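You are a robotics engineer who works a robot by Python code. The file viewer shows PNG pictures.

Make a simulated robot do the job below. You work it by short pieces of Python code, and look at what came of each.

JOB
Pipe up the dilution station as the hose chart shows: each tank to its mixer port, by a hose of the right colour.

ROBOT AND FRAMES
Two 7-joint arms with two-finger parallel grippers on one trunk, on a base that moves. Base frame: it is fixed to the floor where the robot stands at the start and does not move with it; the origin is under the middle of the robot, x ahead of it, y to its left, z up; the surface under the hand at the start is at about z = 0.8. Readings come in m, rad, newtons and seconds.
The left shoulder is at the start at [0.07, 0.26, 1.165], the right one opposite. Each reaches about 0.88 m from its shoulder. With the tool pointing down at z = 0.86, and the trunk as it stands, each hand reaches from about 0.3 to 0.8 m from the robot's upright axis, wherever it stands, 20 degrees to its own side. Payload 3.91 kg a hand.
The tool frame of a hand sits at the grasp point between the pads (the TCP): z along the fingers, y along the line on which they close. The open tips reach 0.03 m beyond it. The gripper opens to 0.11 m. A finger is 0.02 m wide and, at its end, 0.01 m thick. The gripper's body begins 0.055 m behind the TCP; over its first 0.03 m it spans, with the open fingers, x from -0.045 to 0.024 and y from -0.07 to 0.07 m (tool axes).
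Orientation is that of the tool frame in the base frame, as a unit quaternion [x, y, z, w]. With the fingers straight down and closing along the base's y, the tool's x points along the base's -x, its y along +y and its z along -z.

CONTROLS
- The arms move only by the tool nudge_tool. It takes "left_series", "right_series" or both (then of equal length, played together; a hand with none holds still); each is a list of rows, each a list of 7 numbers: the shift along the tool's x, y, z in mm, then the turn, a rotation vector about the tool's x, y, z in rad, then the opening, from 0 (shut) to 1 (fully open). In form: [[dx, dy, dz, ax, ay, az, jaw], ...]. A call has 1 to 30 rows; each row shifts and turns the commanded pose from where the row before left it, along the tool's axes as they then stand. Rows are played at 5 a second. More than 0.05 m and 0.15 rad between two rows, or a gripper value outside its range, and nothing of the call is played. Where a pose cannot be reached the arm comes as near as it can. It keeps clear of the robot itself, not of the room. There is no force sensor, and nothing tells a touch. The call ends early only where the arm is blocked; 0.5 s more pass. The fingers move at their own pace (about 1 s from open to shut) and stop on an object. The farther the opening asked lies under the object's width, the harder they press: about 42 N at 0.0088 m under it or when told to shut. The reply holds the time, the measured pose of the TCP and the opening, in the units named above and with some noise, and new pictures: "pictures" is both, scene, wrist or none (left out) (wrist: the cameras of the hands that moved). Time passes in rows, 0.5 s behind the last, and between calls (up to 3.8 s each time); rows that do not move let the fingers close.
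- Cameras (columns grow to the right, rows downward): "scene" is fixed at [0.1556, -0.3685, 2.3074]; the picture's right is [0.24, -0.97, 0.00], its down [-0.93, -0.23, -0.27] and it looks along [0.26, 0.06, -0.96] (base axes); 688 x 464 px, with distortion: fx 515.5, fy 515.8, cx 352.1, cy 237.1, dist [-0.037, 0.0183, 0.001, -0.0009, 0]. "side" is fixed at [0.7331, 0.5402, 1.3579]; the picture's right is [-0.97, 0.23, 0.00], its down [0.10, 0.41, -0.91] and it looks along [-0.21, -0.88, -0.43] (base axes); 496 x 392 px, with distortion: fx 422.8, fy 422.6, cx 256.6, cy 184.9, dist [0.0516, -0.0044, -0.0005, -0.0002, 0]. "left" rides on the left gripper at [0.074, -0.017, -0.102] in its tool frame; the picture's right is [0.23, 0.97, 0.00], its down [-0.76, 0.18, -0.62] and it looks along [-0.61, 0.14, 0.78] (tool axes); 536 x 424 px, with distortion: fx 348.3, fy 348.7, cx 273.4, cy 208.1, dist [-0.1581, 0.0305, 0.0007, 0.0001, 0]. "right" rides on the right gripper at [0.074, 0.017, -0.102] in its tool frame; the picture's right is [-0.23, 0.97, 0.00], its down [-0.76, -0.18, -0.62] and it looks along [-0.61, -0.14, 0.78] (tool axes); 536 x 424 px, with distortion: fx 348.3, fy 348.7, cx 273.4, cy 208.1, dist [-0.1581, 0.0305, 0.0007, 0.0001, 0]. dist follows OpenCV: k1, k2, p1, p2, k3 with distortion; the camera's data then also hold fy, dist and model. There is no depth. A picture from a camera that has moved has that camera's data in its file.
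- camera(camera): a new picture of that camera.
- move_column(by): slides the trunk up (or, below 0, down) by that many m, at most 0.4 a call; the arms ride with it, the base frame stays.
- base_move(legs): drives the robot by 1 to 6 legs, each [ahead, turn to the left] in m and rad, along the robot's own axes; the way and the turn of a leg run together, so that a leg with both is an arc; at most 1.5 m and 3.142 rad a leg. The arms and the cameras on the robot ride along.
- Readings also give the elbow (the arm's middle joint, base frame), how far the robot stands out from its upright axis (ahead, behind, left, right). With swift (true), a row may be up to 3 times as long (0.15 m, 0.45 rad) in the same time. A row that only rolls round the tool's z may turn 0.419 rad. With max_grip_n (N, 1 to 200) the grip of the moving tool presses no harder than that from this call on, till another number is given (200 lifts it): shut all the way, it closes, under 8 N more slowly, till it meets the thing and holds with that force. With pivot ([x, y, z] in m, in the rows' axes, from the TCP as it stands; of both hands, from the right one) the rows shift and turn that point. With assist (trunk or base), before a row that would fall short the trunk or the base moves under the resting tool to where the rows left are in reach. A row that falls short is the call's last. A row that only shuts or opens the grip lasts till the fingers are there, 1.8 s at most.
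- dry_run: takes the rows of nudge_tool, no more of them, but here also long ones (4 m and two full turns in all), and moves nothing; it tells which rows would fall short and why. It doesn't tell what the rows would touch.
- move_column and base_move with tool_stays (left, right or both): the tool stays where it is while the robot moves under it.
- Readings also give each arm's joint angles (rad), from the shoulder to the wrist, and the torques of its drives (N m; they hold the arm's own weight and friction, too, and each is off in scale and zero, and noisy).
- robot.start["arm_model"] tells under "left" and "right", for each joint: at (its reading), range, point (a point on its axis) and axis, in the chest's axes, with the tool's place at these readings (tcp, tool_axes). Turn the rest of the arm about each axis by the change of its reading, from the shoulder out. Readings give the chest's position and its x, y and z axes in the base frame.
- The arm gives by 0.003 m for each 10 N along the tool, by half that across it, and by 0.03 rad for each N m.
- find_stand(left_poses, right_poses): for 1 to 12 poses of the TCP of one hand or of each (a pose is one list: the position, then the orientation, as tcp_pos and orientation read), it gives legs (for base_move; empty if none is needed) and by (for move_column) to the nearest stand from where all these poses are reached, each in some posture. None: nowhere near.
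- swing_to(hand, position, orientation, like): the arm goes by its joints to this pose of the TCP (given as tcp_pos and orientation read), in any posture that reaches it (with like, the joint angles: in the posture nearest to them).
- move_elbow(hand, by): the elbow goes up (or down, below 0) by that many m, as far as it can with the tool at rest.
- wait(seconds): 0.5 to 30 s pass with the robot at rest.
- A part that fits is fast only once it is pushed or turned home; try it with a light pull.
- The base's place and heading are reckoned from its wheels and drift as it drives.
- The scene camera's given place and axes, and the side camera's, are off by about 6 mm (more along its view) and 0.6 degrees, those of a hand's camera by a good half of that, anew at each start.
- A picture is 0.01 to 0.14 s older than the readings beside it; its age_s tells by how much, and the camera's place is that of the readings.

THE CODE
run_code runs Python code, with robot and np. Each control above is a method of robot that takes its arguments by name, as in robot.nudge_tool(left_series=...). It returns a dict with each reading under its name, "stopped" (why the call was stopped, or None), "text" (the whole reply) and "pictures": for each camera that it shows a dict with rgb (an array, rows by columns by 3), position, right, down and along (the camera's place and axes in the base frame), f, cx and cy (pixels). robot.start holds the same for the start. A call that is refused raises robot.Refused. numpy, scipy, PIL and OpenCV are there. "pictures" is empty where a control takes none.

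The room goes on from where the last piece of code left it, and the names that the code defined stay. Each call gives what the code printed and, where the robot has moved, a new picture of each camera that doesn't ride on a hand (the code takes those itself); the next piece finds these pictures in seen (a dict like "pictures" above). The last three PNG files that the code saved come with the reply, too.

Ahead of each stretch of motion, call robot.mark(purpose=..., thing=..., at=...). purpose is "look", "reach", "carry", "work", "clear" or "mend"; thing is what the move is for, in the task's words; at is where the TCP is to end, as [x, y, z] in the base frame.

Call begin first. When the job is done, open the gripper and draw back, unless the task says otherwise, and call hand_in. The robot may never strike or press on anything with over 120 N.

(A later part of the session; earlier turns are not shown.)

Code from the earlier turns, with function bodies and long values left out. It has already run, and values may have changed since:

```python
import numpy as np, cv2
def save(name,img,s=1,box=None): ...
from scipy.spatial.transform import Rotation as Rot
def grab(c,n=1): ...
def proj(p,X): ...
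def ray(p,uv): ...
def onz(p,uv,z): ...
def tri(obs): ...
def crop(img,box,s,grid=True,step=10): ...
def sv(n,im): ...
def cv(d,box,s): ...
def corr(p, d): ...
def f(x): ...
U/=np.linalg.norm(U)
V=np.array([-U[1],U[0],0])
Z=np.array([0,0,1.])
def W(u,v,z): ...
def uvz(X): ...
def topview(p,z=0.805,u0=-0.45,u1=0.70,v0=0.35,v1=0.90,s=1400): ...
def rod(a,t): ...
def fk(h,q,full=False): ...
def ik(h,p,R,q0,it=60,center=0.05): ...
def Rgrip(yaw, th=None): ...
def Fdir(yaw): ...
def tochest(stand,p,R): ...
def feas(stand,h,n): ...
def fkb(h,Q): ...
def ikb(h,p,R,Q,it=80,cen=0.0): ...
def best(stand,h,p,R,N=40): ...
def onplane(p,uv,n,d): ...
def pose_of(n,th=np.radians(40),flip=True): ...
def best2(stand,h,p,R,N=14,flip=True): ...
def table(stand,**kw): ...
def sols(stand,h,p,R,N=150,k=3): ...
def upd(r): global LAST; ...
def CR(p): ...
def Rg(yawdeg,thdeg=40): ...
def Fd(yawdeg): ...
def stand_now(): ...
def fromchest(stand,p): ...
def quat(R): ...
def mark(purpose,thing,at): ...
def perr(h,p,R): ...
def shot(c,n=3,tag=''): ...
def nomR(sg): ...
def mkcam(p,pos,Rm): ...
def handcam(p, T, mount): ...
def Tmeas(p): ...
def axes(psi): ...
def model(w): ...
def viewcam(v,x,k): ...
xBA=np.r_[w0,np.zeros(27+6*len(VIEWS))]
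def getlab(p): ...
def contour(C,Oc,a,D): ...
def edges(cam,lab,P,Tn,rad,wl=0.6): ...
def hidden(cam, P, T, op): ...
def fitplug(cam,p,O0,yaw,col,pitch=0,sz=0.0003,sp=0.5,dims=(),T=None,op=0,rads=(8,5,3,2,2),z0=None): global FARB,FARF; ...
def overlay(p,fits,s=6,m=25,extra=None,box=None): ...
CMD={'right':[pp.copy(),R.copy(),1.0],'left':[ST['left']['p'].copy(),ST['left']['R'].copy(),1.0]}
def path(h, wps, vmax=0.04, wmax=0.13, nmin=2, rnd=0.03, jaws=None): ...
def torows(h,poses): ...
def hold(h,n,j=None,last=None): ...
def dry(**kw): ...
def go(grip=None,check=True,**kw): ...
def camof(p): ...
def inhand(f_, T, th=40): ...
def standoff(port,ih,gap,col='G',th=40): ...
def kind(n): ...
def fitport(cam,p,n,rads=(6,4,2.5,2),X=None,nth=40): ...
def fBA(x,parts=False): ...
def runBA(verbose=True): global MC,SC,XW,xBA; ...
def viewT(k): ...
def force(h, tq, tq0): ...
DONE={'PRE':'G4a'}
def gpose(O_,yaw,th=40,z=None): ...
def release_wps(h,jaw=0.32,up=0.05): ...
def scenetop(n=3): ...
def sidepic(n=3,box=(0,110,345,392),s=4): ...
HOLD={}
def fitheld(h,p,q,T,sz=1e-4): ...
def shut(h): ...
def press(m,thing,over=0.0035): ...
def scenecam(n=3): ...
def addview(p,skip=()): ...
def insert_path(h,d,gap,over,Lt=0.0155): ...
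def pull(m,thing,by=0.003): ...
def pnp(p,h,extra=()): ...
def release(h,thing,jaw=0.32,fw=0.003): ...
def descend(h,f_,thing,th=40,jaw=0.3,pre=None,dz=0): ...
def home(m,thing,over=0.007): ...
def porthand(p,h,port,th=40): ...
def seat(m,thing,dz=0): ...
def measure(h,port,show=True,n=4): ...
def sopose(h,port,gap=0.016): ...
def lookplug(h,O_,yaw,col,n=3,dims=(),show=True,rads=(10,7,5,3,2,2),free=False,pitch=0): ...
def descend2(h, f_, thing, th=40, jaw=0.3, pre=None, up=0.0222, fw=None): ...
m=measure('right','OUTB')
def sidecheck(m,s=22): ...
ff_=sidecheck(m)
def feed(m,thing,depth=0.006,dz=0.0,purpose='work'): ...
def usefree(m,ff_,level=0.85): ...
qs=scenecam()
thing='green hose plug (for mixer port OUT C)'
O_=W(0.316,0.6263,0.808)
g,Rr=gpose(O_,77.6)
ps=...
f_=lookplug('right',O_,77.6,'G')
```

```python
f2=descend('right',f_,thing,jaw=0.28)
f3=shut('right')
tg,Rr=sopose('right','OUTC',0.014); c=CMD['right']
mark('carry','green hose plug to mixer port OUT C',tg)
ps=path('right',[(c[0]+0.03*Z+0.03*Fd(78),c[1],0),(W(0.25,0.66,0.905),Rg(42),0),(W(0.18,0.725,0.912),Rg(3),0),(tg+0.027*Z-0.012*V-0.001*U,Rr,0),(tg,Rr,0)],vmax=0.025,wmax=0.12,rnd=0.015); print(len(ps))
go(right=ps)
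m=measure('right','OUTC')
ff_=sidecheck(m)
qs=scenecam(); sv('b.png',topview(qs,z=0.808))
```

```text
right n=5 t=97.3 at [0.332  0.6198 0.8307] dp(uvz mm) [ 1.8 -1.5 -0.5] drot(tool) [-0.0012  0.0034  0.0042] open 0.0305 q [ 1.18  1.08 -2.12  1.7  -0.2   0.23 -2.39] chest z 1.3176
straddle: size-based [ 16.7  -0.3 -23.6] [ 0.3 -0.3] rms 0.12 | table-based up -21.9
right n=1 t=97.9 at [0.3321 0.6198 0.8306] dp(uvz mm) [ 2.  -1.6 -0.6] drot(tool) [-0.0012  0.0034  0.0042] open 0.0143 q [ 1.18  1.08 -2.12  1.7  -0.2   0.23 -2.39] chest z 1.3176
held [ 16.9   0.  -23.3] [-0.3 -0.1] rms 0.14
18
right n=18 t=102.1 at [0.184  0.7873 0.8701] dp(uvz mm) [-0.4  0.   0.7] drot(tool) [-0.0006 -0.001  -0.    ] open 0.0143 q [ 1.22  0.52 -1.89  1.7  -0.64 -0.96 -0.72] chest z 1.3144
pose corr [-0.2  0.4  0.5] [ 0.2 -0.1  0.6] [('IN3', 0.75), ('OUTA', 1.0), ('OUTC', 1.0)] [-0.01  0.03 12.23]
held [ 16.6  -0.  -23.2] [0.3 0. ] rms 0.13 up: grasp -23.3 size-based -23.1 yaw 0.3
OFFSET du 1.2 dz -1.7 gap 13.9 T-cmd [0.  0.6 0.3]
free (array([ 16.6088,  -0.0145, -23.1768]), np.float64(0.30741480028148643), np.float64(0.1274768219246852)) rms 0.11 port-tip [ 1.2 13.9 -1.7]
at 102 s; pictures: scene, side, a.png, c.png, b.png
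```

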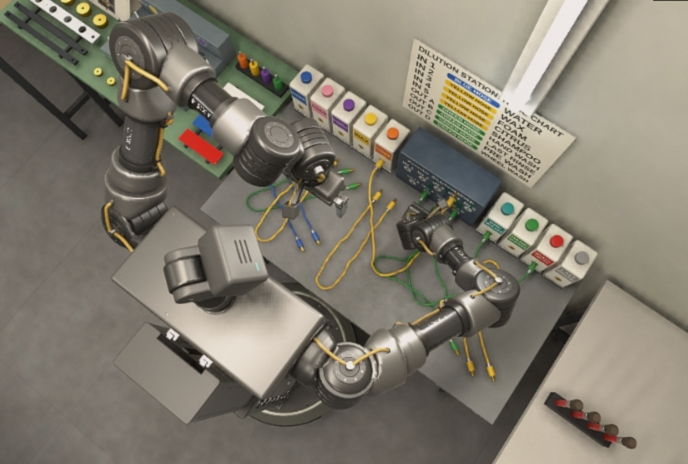

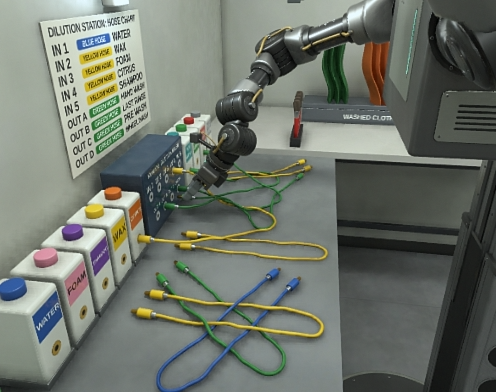

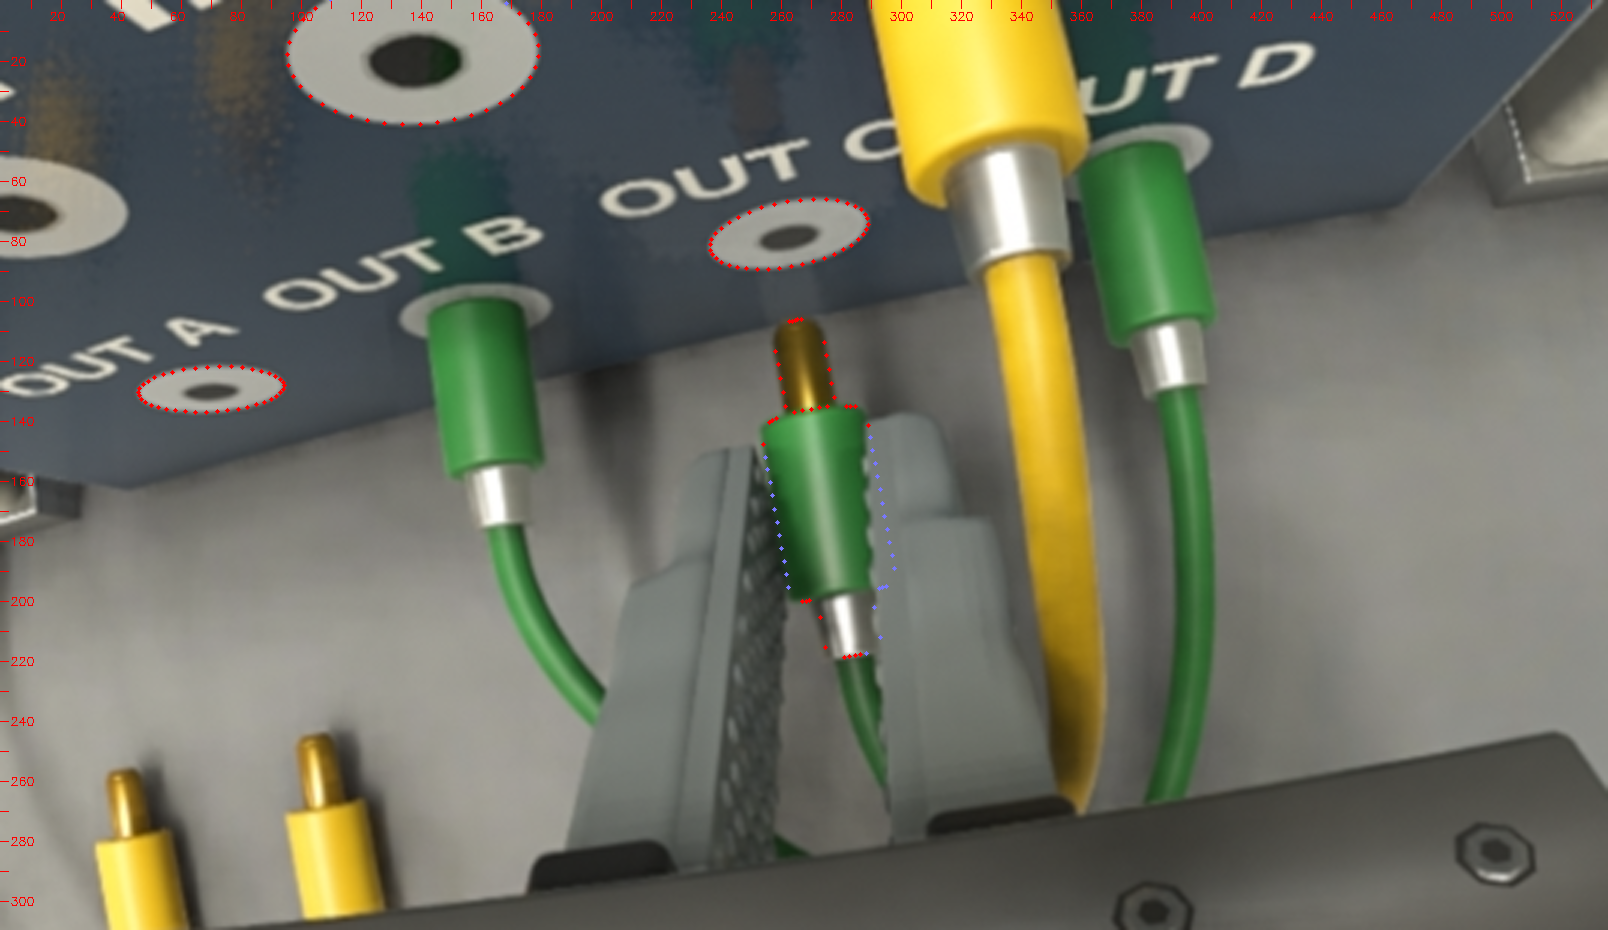

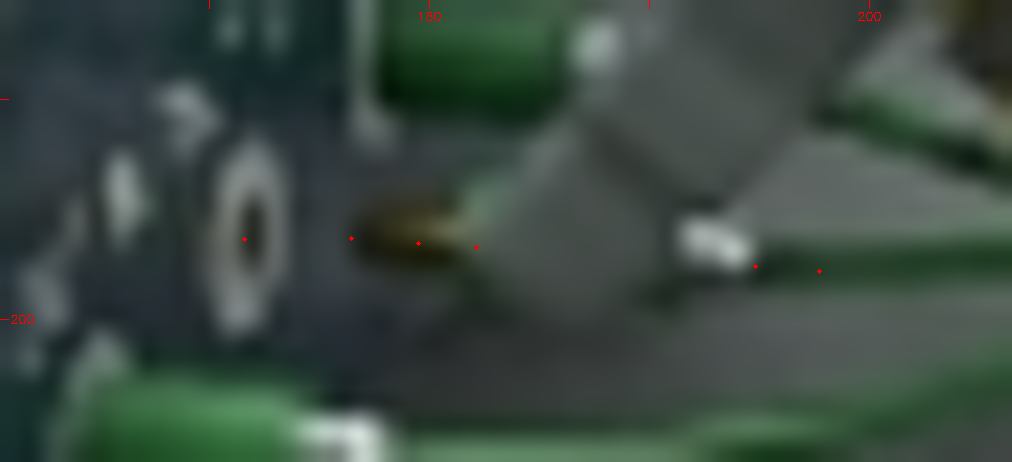

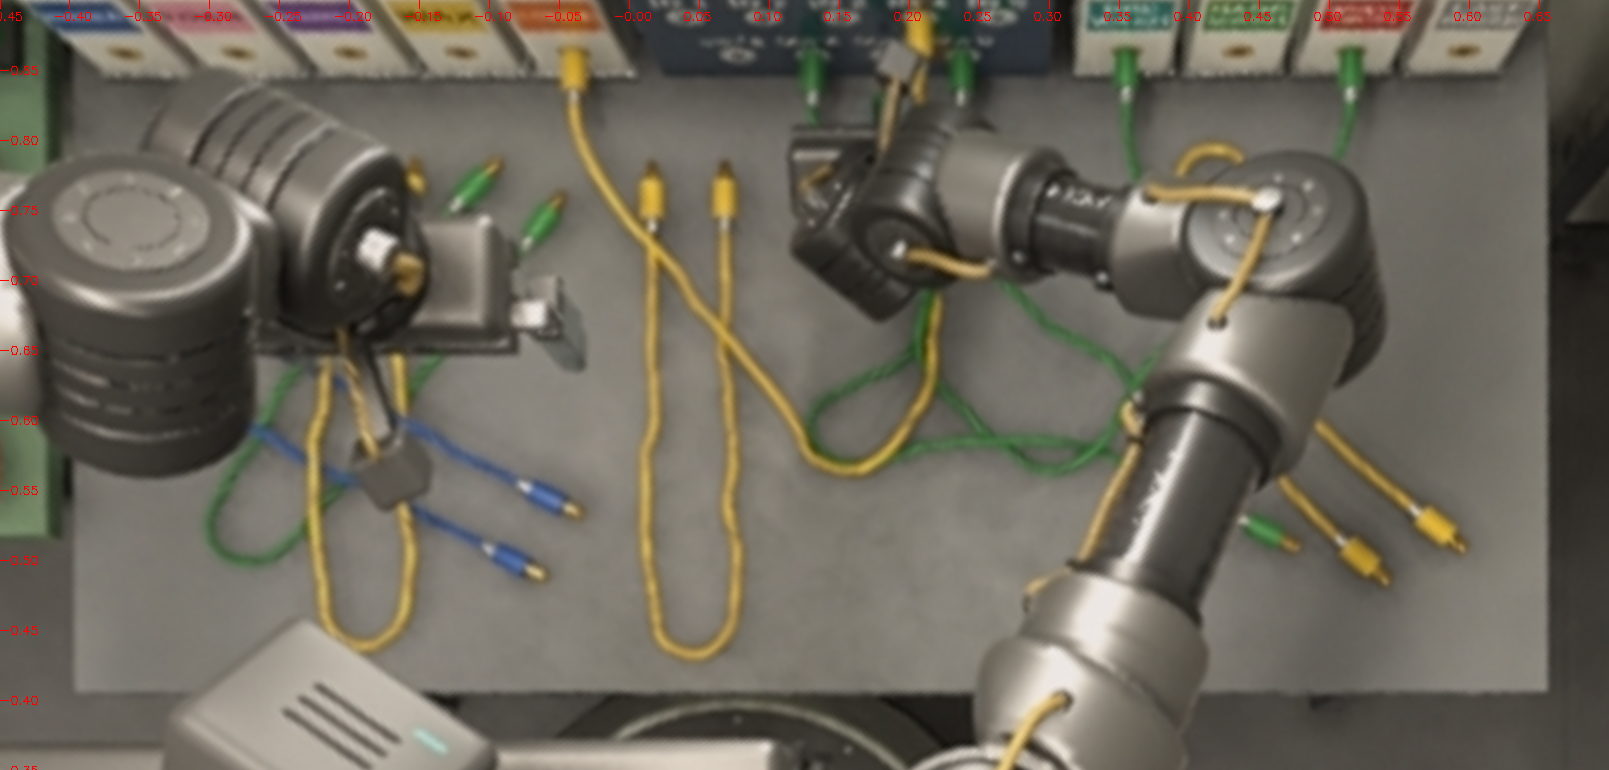

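```python
ok=seat(m,'the green hose plug in mixer port OUT C')
qs=scenecam(); sv('b.png',topview(qs,z=0.808))
```

```text
right n=5 t=103.5 at [0.1837 0.8069 0.8679] dp(uvz mm) [-1.9 -1.3  0.2] drot(tool) [-0.0001 -0.0034 -0.0024] open 0.0143 q [ 1.23  0.5  -1.89  1.63 -0.61 -0.91 -0.77] chest z 1.3137
force [0.6 2.7 0.7]
tip-port (u,v,z mm), if the plug has not slipped [-0.1  4.8 -0.2] ['IN3', 'OUTA', 'OUTC']
right n=3 t=104.5 at [0.186  0.8177 0.8689] dp(uvz mm) [ 0.4 -6.1  1.2] drot(tool) [ 0.004  -0.0101 -0.0055] open 0.0143 q [ 1.23  0.49 -1.88  1.58 -0.61 -0.86 -0.78] chest z 1.3147
push force [ 0.9 13.5 -2.3]
seated: port in hand (array([ 28.2,  -1.7, -20.7]), ['IN3', 'OUTA', 'OUTC']) plug [ 16.6  -0.  -23.2]
right n=2 t=105.4 at [0.1859 0.8175 0.8679] dp(uvz mm) [0.3 4.1 0.2] drot(tool) [0.0004 0.0052 0.0007] open 0.0143 q [ 1.24  0.49 -1.91  1.6  -0.58 -0.89 -0.78] chest z 1.3168
force change [  2.1 -18.9   4.4] tcp moved [-0.1 -0.3 -1. ]
pulled: port in hand (array([ 28.6,  -0.9, -21.6]), ['IN3', 'OUTA', 'OUTC'])
at 105 s; pictures: scene, side, a.png, b.png
```

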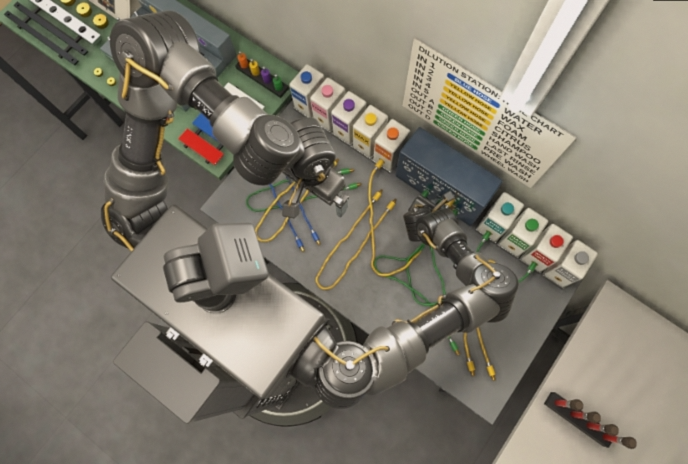

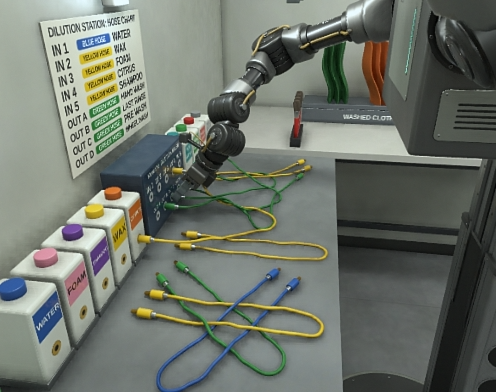

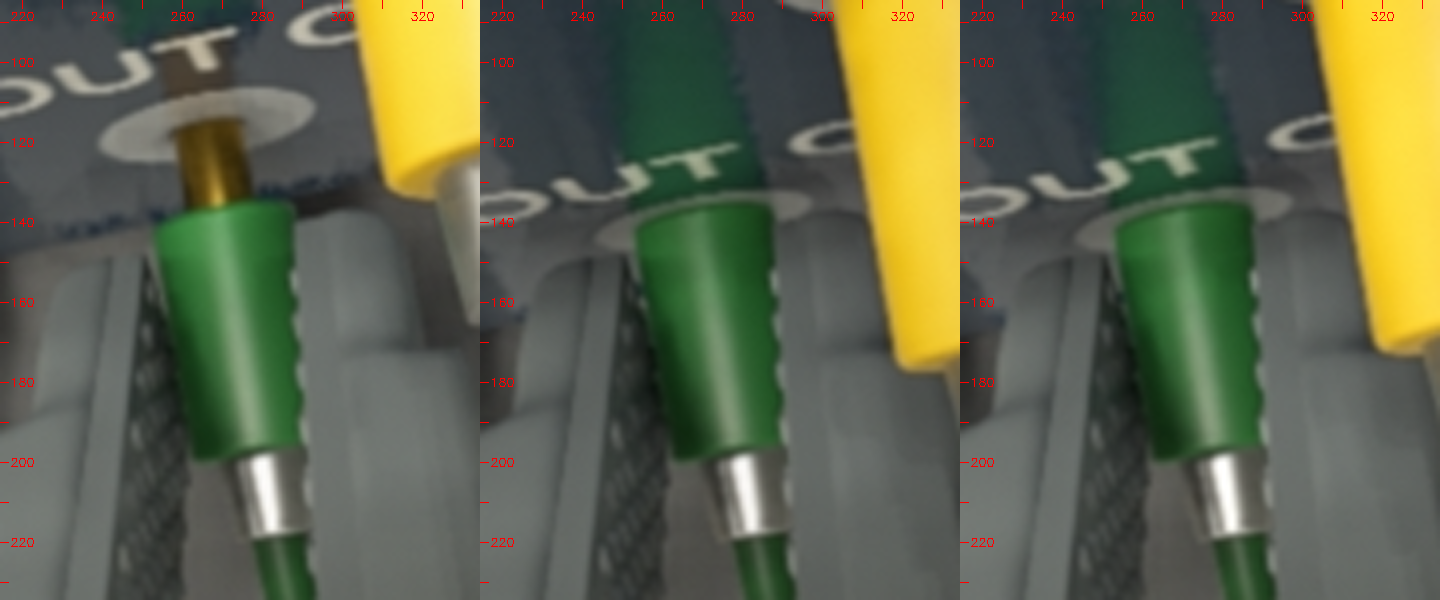

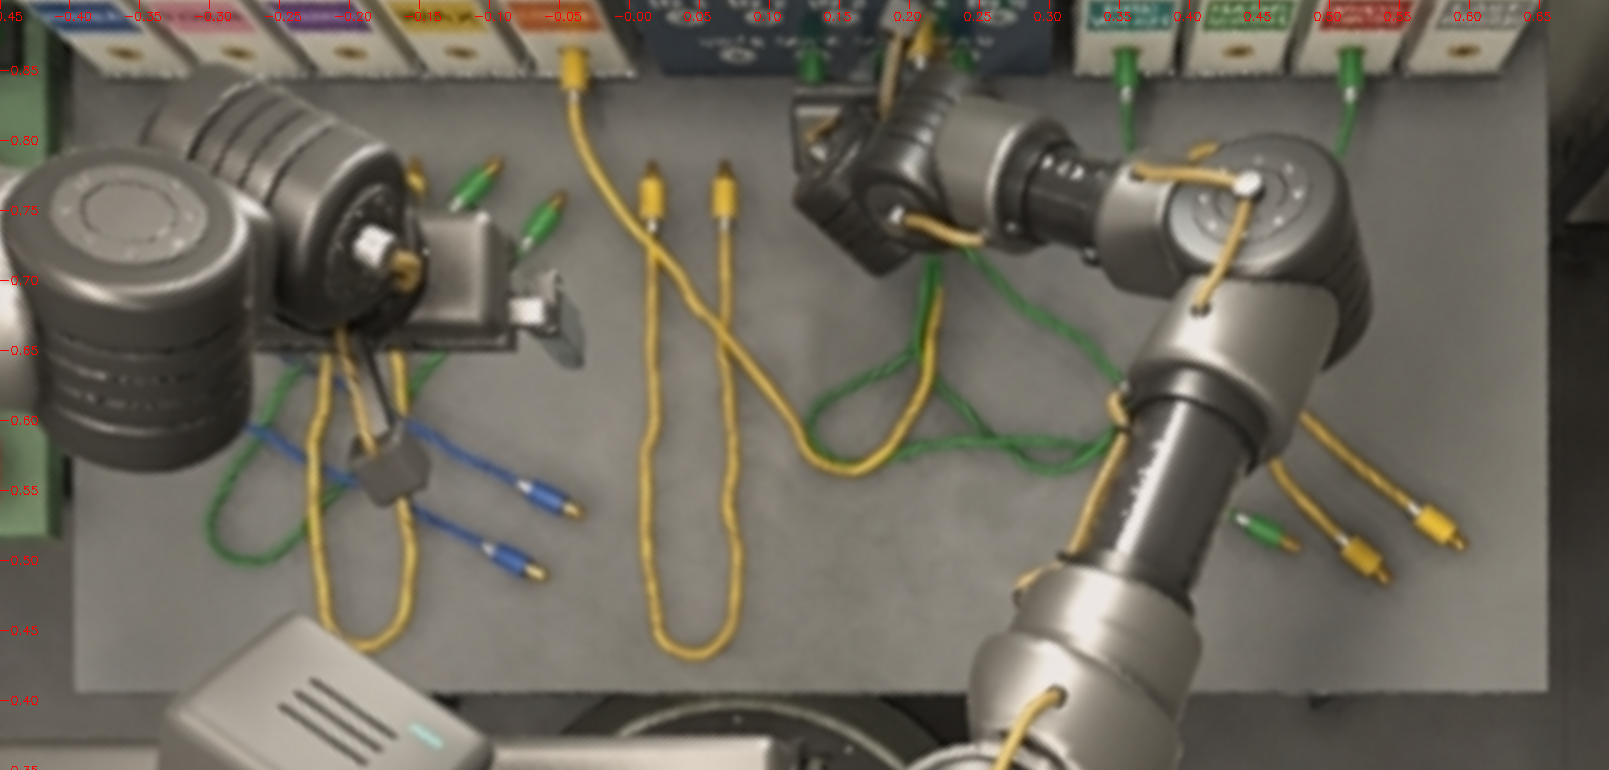

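```python
DONE['OUTC']='G4b'
fB=fitplug(qs,qs,W(0.453,0.520,0.808),-118,'G',rads=(3,2,2)); print(uvz(fB['O']),fB['yaw'])
release('right','green hose plug in OUT C',jaw=0.2,fw=0.0035)
thing='green hose plug (for LAST RINSE tank)'
g,Rr=gpose(fB['O'],fB['yaw']); c=CMD['right']
mark('reach',thing,g)
ps=path('right',[(c[0]+0.037*Z-0.045*V-0.002*U,c[1],0.2),(c[0]+0.075*Z-0.075*V,c[1],0.2),(W(0.30,0.63,0.95),Rg(-55),0.3),(g+0.065*Z,Rr,0.3)],vmax=0.035,wmax=0.13,rnd=0.015); print(len(ps))
r=go(right=ps)
f_=lookplug('right',fB['O'],fB['yaw'],'G')
qs=scenecam(); sv('b.png',topview(qs,z=0.808)); sv('c.png',sidepic(4,(140,130,335,270),7))
```

```text
[0.4529 0.5212 0.808 ] -117.1377316490269
right n=2 t=106.3 at [0.1875 0.8176 0.8695] dp(uvz mm) [1.9 0.7 1.8] drot(tool) [-0.0036 -0.0002 -0.0032] open 0.0222 q [ 1.24  0.48 -1.9   1.59 -0.6  -0.88 -0.78] chest z 1.3169
21
right n=21 t=111.0 at [0.4389 0.5292 0.8972] dp(uvz mm) [0.9 0.3 1. ] drot(tool) [-0.0008 -0.004   0.0013] open 0.0333 q [ 1.55  0.52 -2.53  1.98 -1.34 -0.15  1.94] chest z 1.317
plug [0.4525 0.5213 0.808 ] yaw -116.7 pitch -0.5 rms 0.22 used 61 T-cmd [ 0.4  0.2 -0.2]
at 111 s; pictures: scene, side, a.png, b.png, c.png
```

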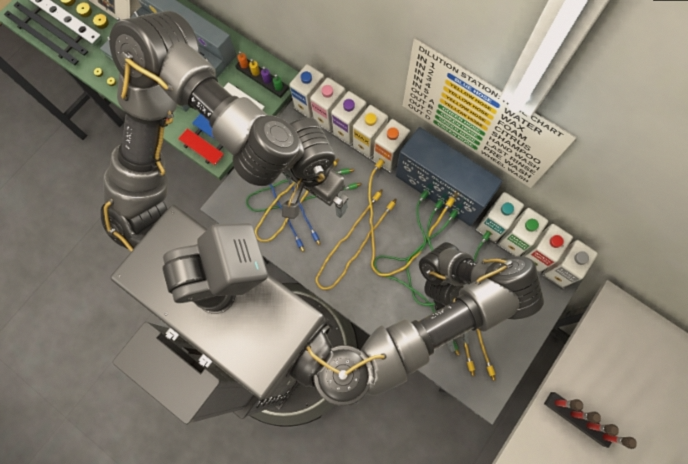

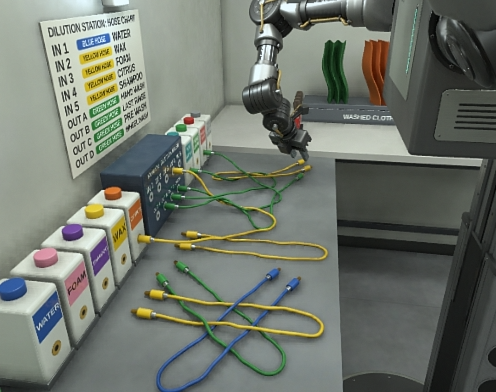

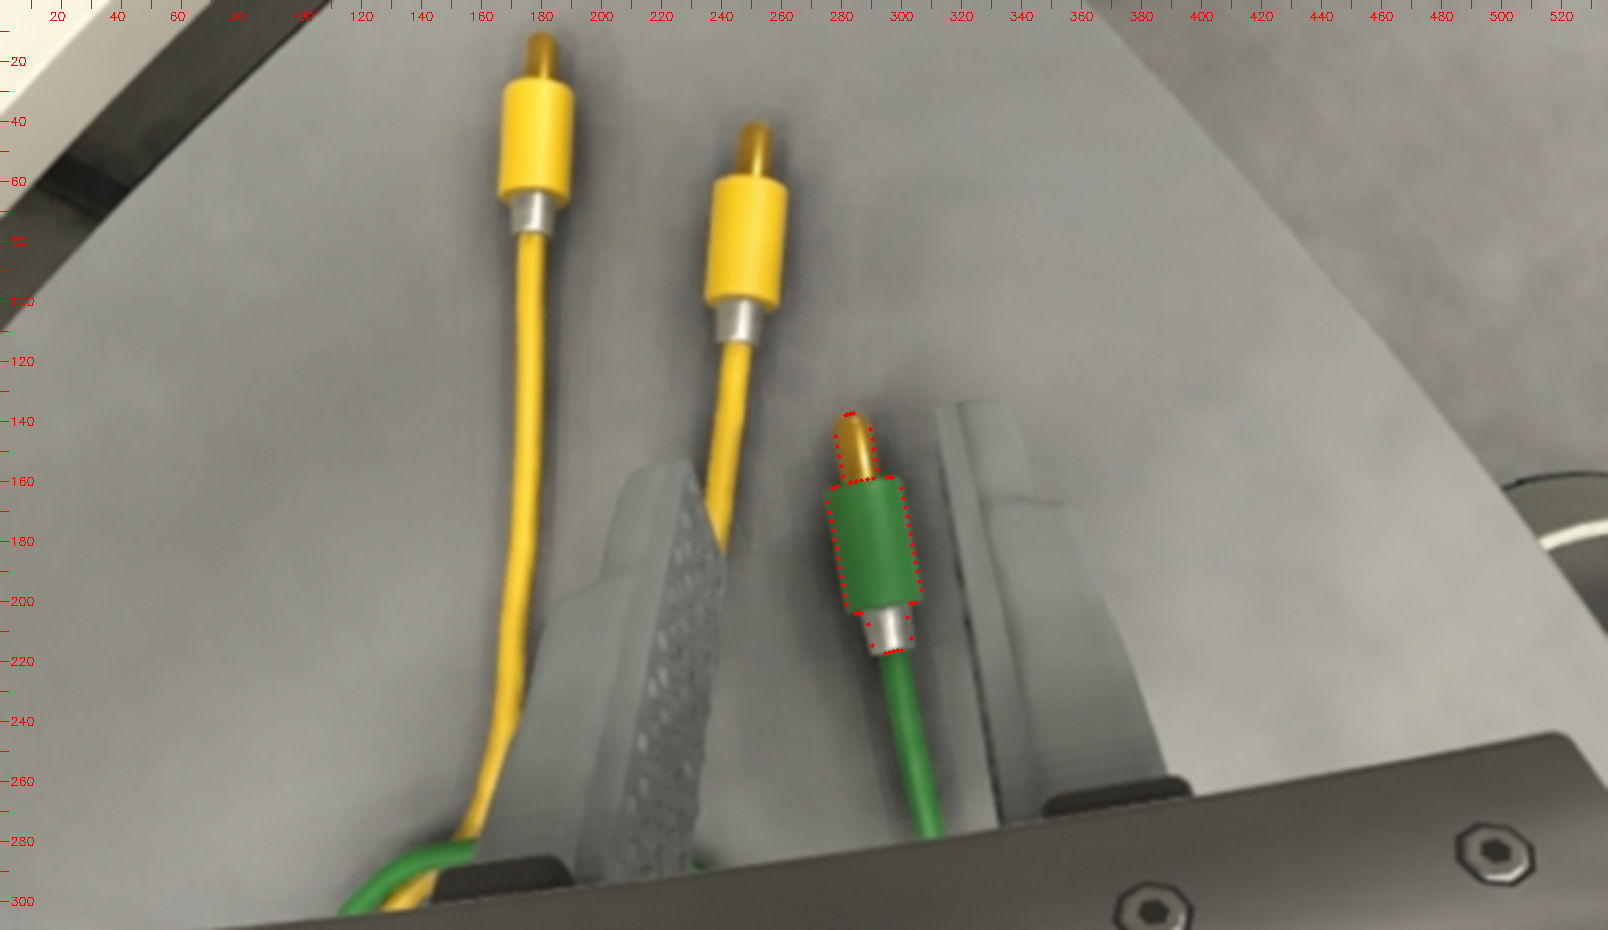

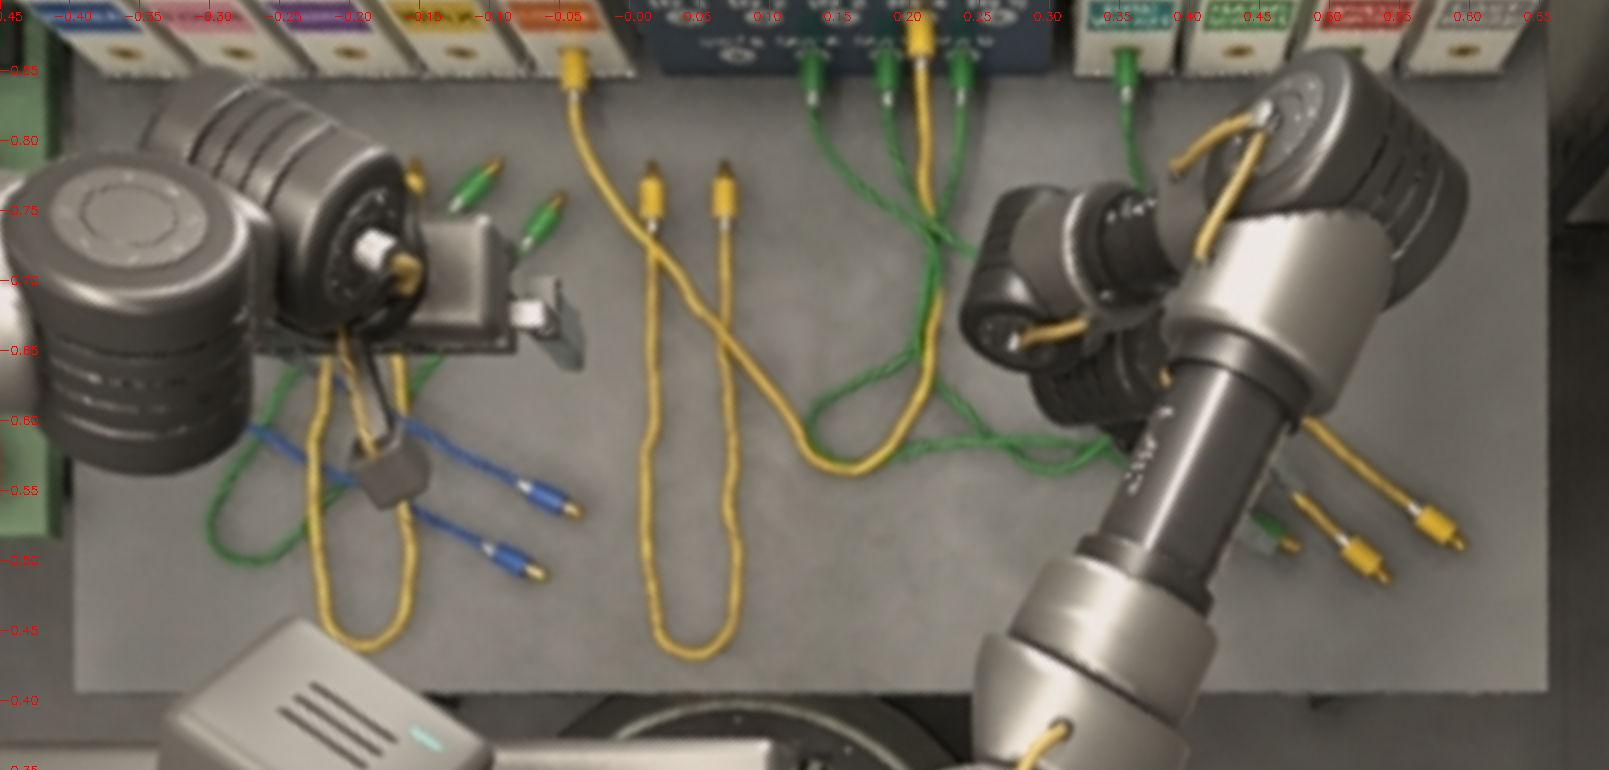

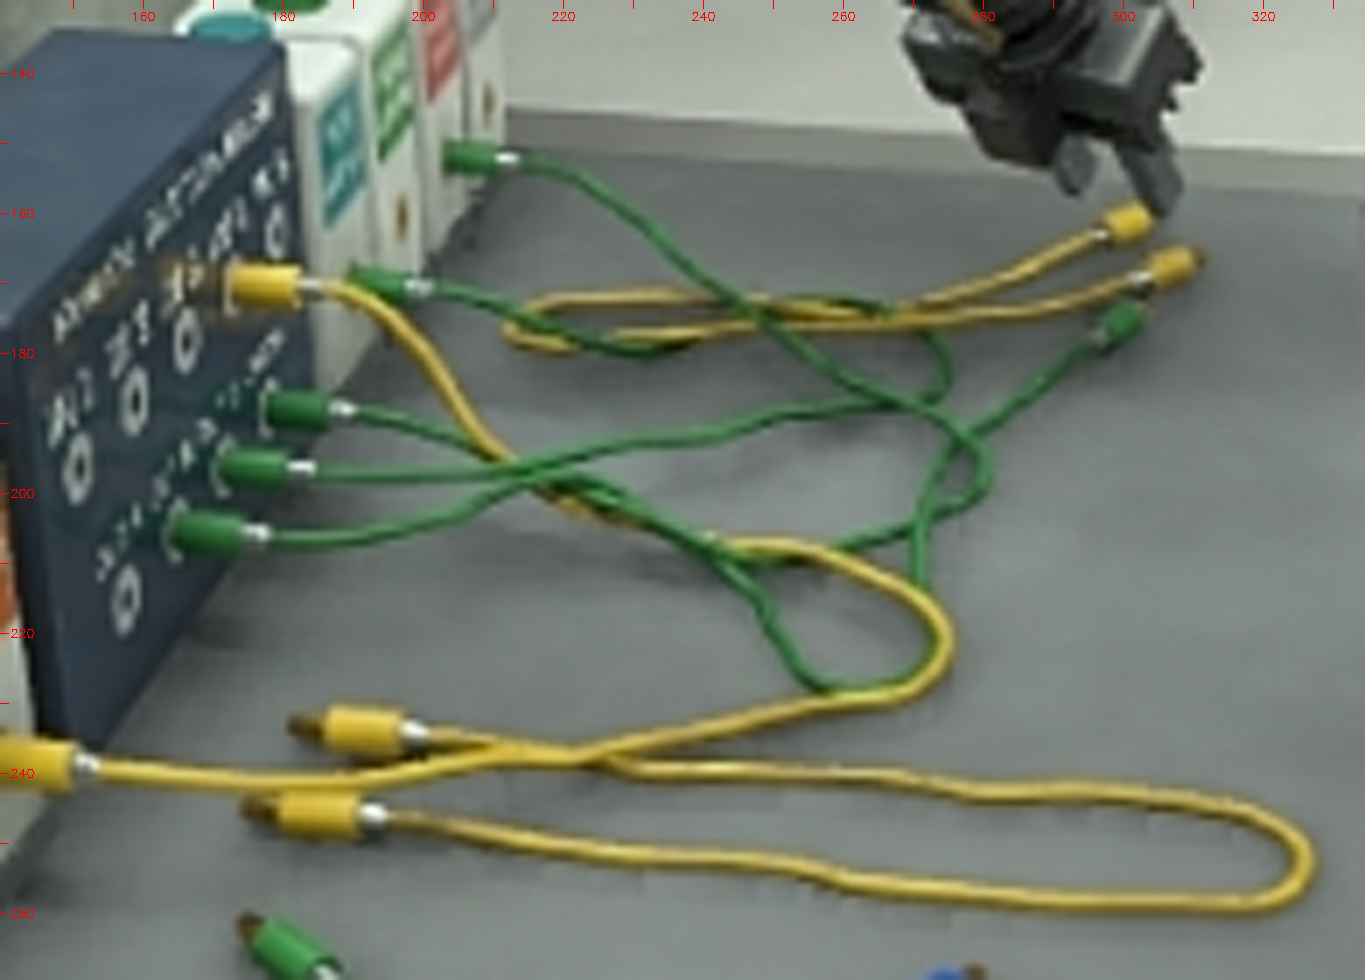

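```python
f2=descend('right',f_,thing,jaw=0.26)
f3=shut('right')
tg,Rr=sopose('right','LAST'); c=CMD['right']
mark('carry','green hose plug to the LAST RINSE tank port',tg)
ps=path('right',[(c[0]+0.035*Z+0.02*Fd(-110),Rg(-108),0),(W(0.52,0.60,0.895),Rg(-65),0),(W(0.555,0.715,0.89),Rg(-25),0)],vmax=0.028,wmax=0.12); print(len(ps))
go(right=ps)
p=shot('right',3); q,T=camof(p); fh=fitheld('right',p,q,T); print(inhand(fh,T))
qs=scenecam(); sv('b.png',topview(qs,z=0.808)); sv('c.png',sidepic(4,(140,130,335,270),7))
```

```text
right n=5 t=112.5 at [0.4368 0.5284 0.8326] dp(uvz mm) [-0.3 -0.1  1.4] drot(tool) [ 0.0004 -0.0023  0.0005] open 0.0284 q [ 1.39  0.48 -2.53  1.78 -1.27 -0.2   1.87] chest z 1.317
straddle: size-based [ 16.1   0.7 -22.3] [ 0.6 -0.3] rms 0.15 | table-based up -23.2
right n=1 t=113.3 at [0.4371 0.5288 0.8324] dp(uvz mm) [0.  0.2 1.2] drot(tool) [-0.0022 -0.0034  0.0023] open 0.0144 q [ 1.39  0.48 -2.53  1.78 -1.27 -0.2   1.87] chest z 1.317
held [ 16.1   0.4 -22.7] [-1.  -0.1] rms 0.11
16
right n=16 t=117.0 at [0.5561 0.7142 0.8907] dp(uvz mm) [ 1.1 -0.8  0.7] drot(tool) [-0.0047  0.0013  0.0007] open 0.0144 q [ 1.36  1.22 -2.16  1.73 -0.26 -0.7  -0.91] chest z 1.3169
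(array([ 15.8272,   0.1511, -22.7127]), np.float64(-1.1835612843711116), np.float64(-0.06288831101283258))
at 117 s; pictures: scene, side, b.png, c.png
```

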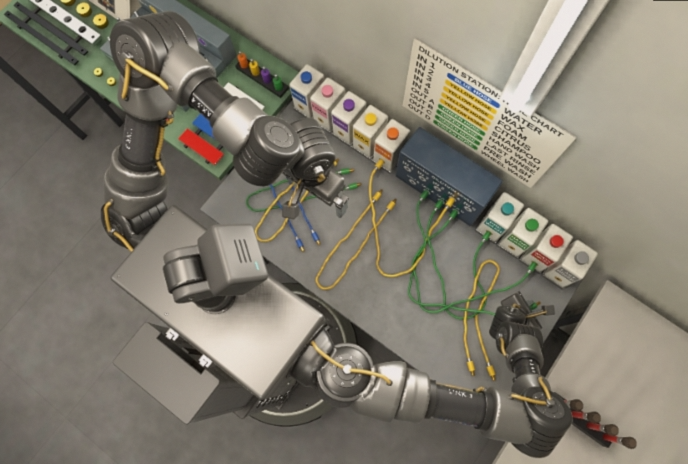

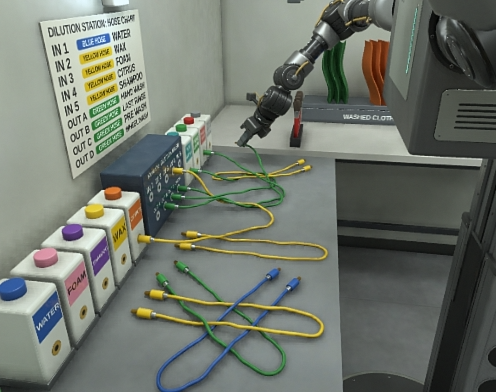

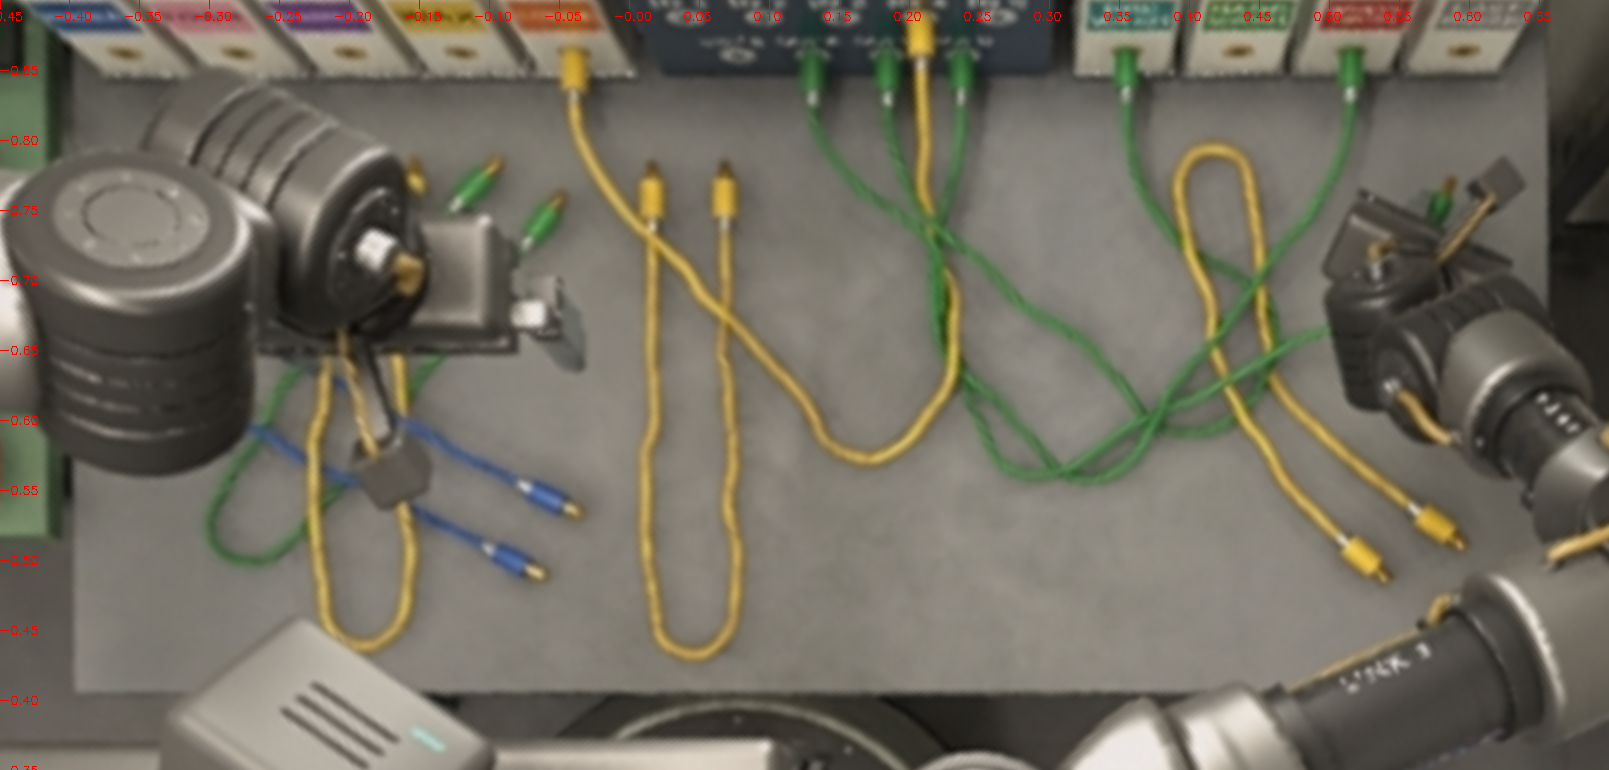

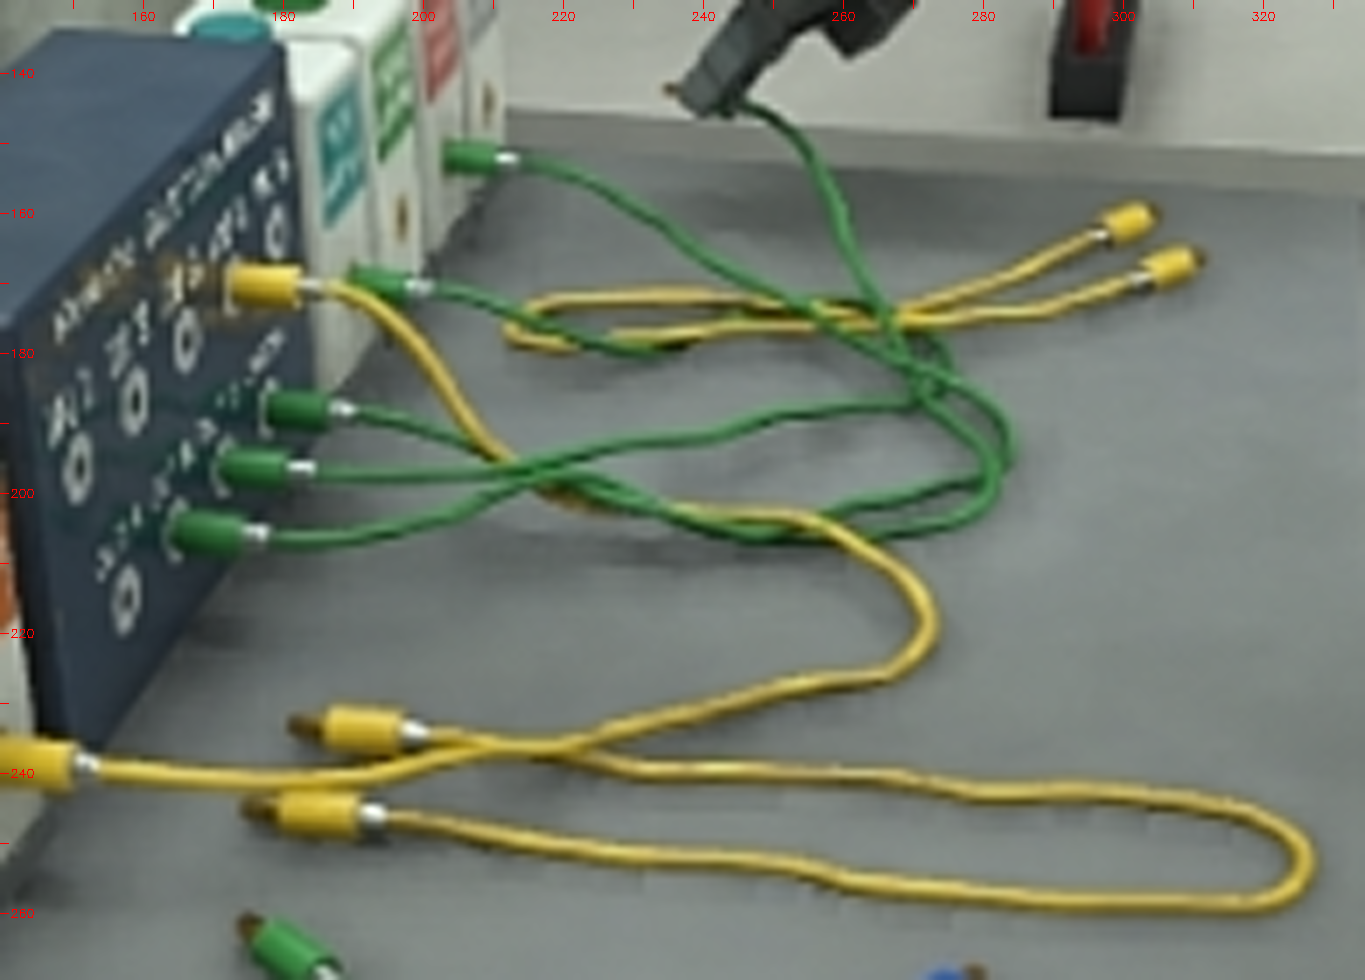

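```python
import inspect, types
fn=[k for k,v in globals().items() if isinstance(v,types.FunctionType)]
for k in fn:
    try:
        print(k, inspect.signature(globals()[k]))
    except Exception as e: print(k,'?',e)
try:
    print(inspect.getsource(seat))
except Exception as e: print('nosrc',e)
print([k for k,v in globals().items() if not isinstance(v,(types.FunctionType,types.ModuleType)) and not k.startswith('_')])
qs=scenecam()
sv('a.png',topview(qs,z=0.808))
sv('c.png',sidepic(2,(0,0,496,392),2))
```

```text
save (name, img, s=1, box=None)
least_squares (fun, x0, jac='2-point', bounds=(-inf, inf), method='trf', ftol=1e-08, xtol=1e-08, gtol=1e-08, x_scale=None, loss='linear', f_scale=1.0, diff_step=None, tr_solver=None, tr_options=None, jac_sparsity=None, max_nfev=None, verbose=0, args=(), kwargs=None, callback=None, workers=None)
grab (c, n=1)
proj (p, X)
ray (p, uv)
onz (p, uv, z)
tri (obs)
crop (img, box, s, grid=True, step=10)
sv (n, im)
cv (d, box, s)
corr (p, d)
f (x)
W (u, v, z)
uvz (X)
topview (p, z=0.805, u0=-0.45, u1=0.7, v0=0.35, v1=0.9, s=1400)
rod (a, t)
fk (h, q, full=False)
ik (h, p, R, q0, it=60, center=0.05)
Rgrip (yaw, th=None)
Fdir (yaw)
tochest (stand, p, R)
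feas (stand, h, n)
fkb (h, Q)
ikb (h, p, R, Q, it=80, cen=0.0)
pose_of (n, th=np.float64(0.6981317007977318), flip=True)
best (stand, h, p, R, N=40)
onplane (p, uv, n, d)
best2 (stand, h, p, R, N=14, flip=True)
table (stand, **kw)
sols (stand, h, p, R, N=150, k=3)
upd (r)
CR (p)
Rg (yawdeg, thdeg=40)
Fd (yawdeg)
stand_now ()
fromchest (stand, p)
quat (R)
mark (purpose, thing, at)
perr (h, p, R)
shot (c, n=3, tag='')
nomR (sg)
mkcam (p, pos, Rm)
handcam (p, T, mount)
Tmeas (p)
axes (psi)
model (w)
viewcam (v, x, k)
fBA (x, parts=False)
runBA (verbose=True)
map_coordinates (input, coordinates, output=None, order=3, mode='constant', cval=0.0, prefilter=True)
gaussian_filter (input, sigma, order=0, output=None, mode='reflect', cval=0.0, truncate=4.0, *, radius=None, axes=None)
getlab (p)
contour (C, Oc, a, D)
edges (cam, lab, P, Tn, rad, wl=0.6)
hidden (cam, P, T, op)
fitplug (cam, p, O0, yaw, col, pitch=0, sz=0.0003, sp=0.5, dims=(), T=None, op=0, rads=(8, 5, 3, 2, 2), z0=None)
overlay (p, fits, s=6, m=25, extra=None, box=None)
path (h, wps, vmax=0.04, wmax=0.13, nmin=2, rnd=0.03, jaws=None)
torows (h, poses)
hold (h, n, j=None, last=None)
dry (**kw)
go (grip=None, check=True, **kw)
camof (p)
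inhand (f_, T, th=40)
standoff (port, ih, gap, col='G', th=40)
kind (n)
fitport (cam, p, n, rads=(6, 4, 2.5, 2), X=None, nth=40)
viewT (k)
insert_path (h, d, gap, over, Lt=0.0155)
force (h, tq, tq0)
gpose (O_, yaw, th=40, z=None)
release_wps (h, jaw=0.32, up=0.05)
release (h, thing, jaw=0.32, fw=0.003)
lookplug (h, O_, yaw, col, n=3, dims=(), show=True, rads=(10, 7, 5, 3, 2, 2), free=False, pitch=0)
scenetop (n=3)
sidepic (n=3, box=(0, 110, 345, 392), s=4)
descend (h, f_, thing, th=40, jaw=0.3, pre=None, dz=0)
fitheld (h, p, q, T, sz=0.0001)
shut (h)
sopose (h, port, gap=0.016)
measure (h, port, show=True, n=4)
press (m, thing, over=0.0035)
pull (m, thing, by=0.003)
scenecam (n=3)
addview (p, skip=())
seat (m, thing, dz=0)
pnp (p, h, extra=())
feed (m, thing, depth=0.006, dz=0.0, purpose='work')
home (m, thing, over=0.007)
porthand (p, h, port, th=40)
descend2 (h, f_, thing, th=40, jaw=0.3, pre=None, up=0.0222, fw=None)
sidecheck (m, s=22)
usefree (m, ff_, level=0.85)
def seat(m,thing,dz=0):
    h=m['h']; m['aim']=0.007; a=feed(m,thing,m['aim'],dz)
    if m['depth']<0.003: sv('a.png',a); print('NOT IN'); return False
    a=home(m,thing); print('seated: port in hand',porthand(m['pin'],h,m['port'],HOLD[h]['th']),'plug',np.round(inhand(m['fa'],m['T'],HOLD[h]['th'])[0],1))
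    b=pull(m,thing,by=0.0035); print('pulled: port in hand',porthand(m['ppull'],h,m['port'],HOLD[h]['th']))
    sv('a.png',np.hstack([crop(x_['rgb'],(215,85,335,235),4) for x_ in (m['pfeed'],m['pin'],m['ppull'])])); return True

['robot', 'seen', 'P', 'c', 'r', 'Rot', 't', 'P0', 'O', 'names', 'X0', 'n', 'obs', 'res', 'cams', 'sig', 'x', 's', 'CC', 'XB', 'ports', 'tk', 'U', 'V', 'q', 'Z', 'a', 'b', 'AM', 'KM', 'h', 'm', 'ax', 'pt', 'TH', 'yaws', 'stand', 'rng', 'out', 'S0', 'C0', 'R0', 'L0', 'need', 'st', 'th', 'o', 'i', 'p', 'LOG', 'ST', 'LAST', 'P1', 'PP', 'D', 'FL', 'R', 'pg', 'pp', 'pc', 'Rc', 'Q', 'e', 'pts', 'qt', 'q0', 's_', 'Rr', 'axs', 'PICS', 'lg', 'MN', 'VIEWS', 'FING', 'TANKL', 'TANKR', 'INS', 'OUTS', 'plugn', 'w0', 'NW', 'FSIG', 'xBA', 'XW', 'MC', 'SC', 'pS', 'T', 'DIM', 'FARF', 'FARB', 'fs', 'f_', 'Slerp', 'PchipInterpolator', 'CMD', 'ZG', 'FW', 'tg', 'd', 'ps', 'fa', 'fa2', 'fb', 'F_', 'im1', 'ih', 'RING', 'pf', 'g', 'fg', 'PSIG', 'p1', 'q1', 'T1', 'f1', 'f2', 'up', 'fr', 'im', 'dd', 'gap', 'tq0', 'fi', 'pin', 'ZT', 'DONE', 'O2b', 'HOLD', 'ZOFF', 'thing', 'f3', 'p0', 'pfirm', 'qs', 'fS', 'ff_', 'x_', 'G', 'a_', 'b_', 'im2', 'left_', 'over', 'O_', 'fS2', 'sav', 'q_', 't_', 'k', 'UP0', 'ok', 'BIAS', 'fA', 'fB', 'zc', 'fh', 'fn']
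at 117 s; pictures: a.png, c.png
```

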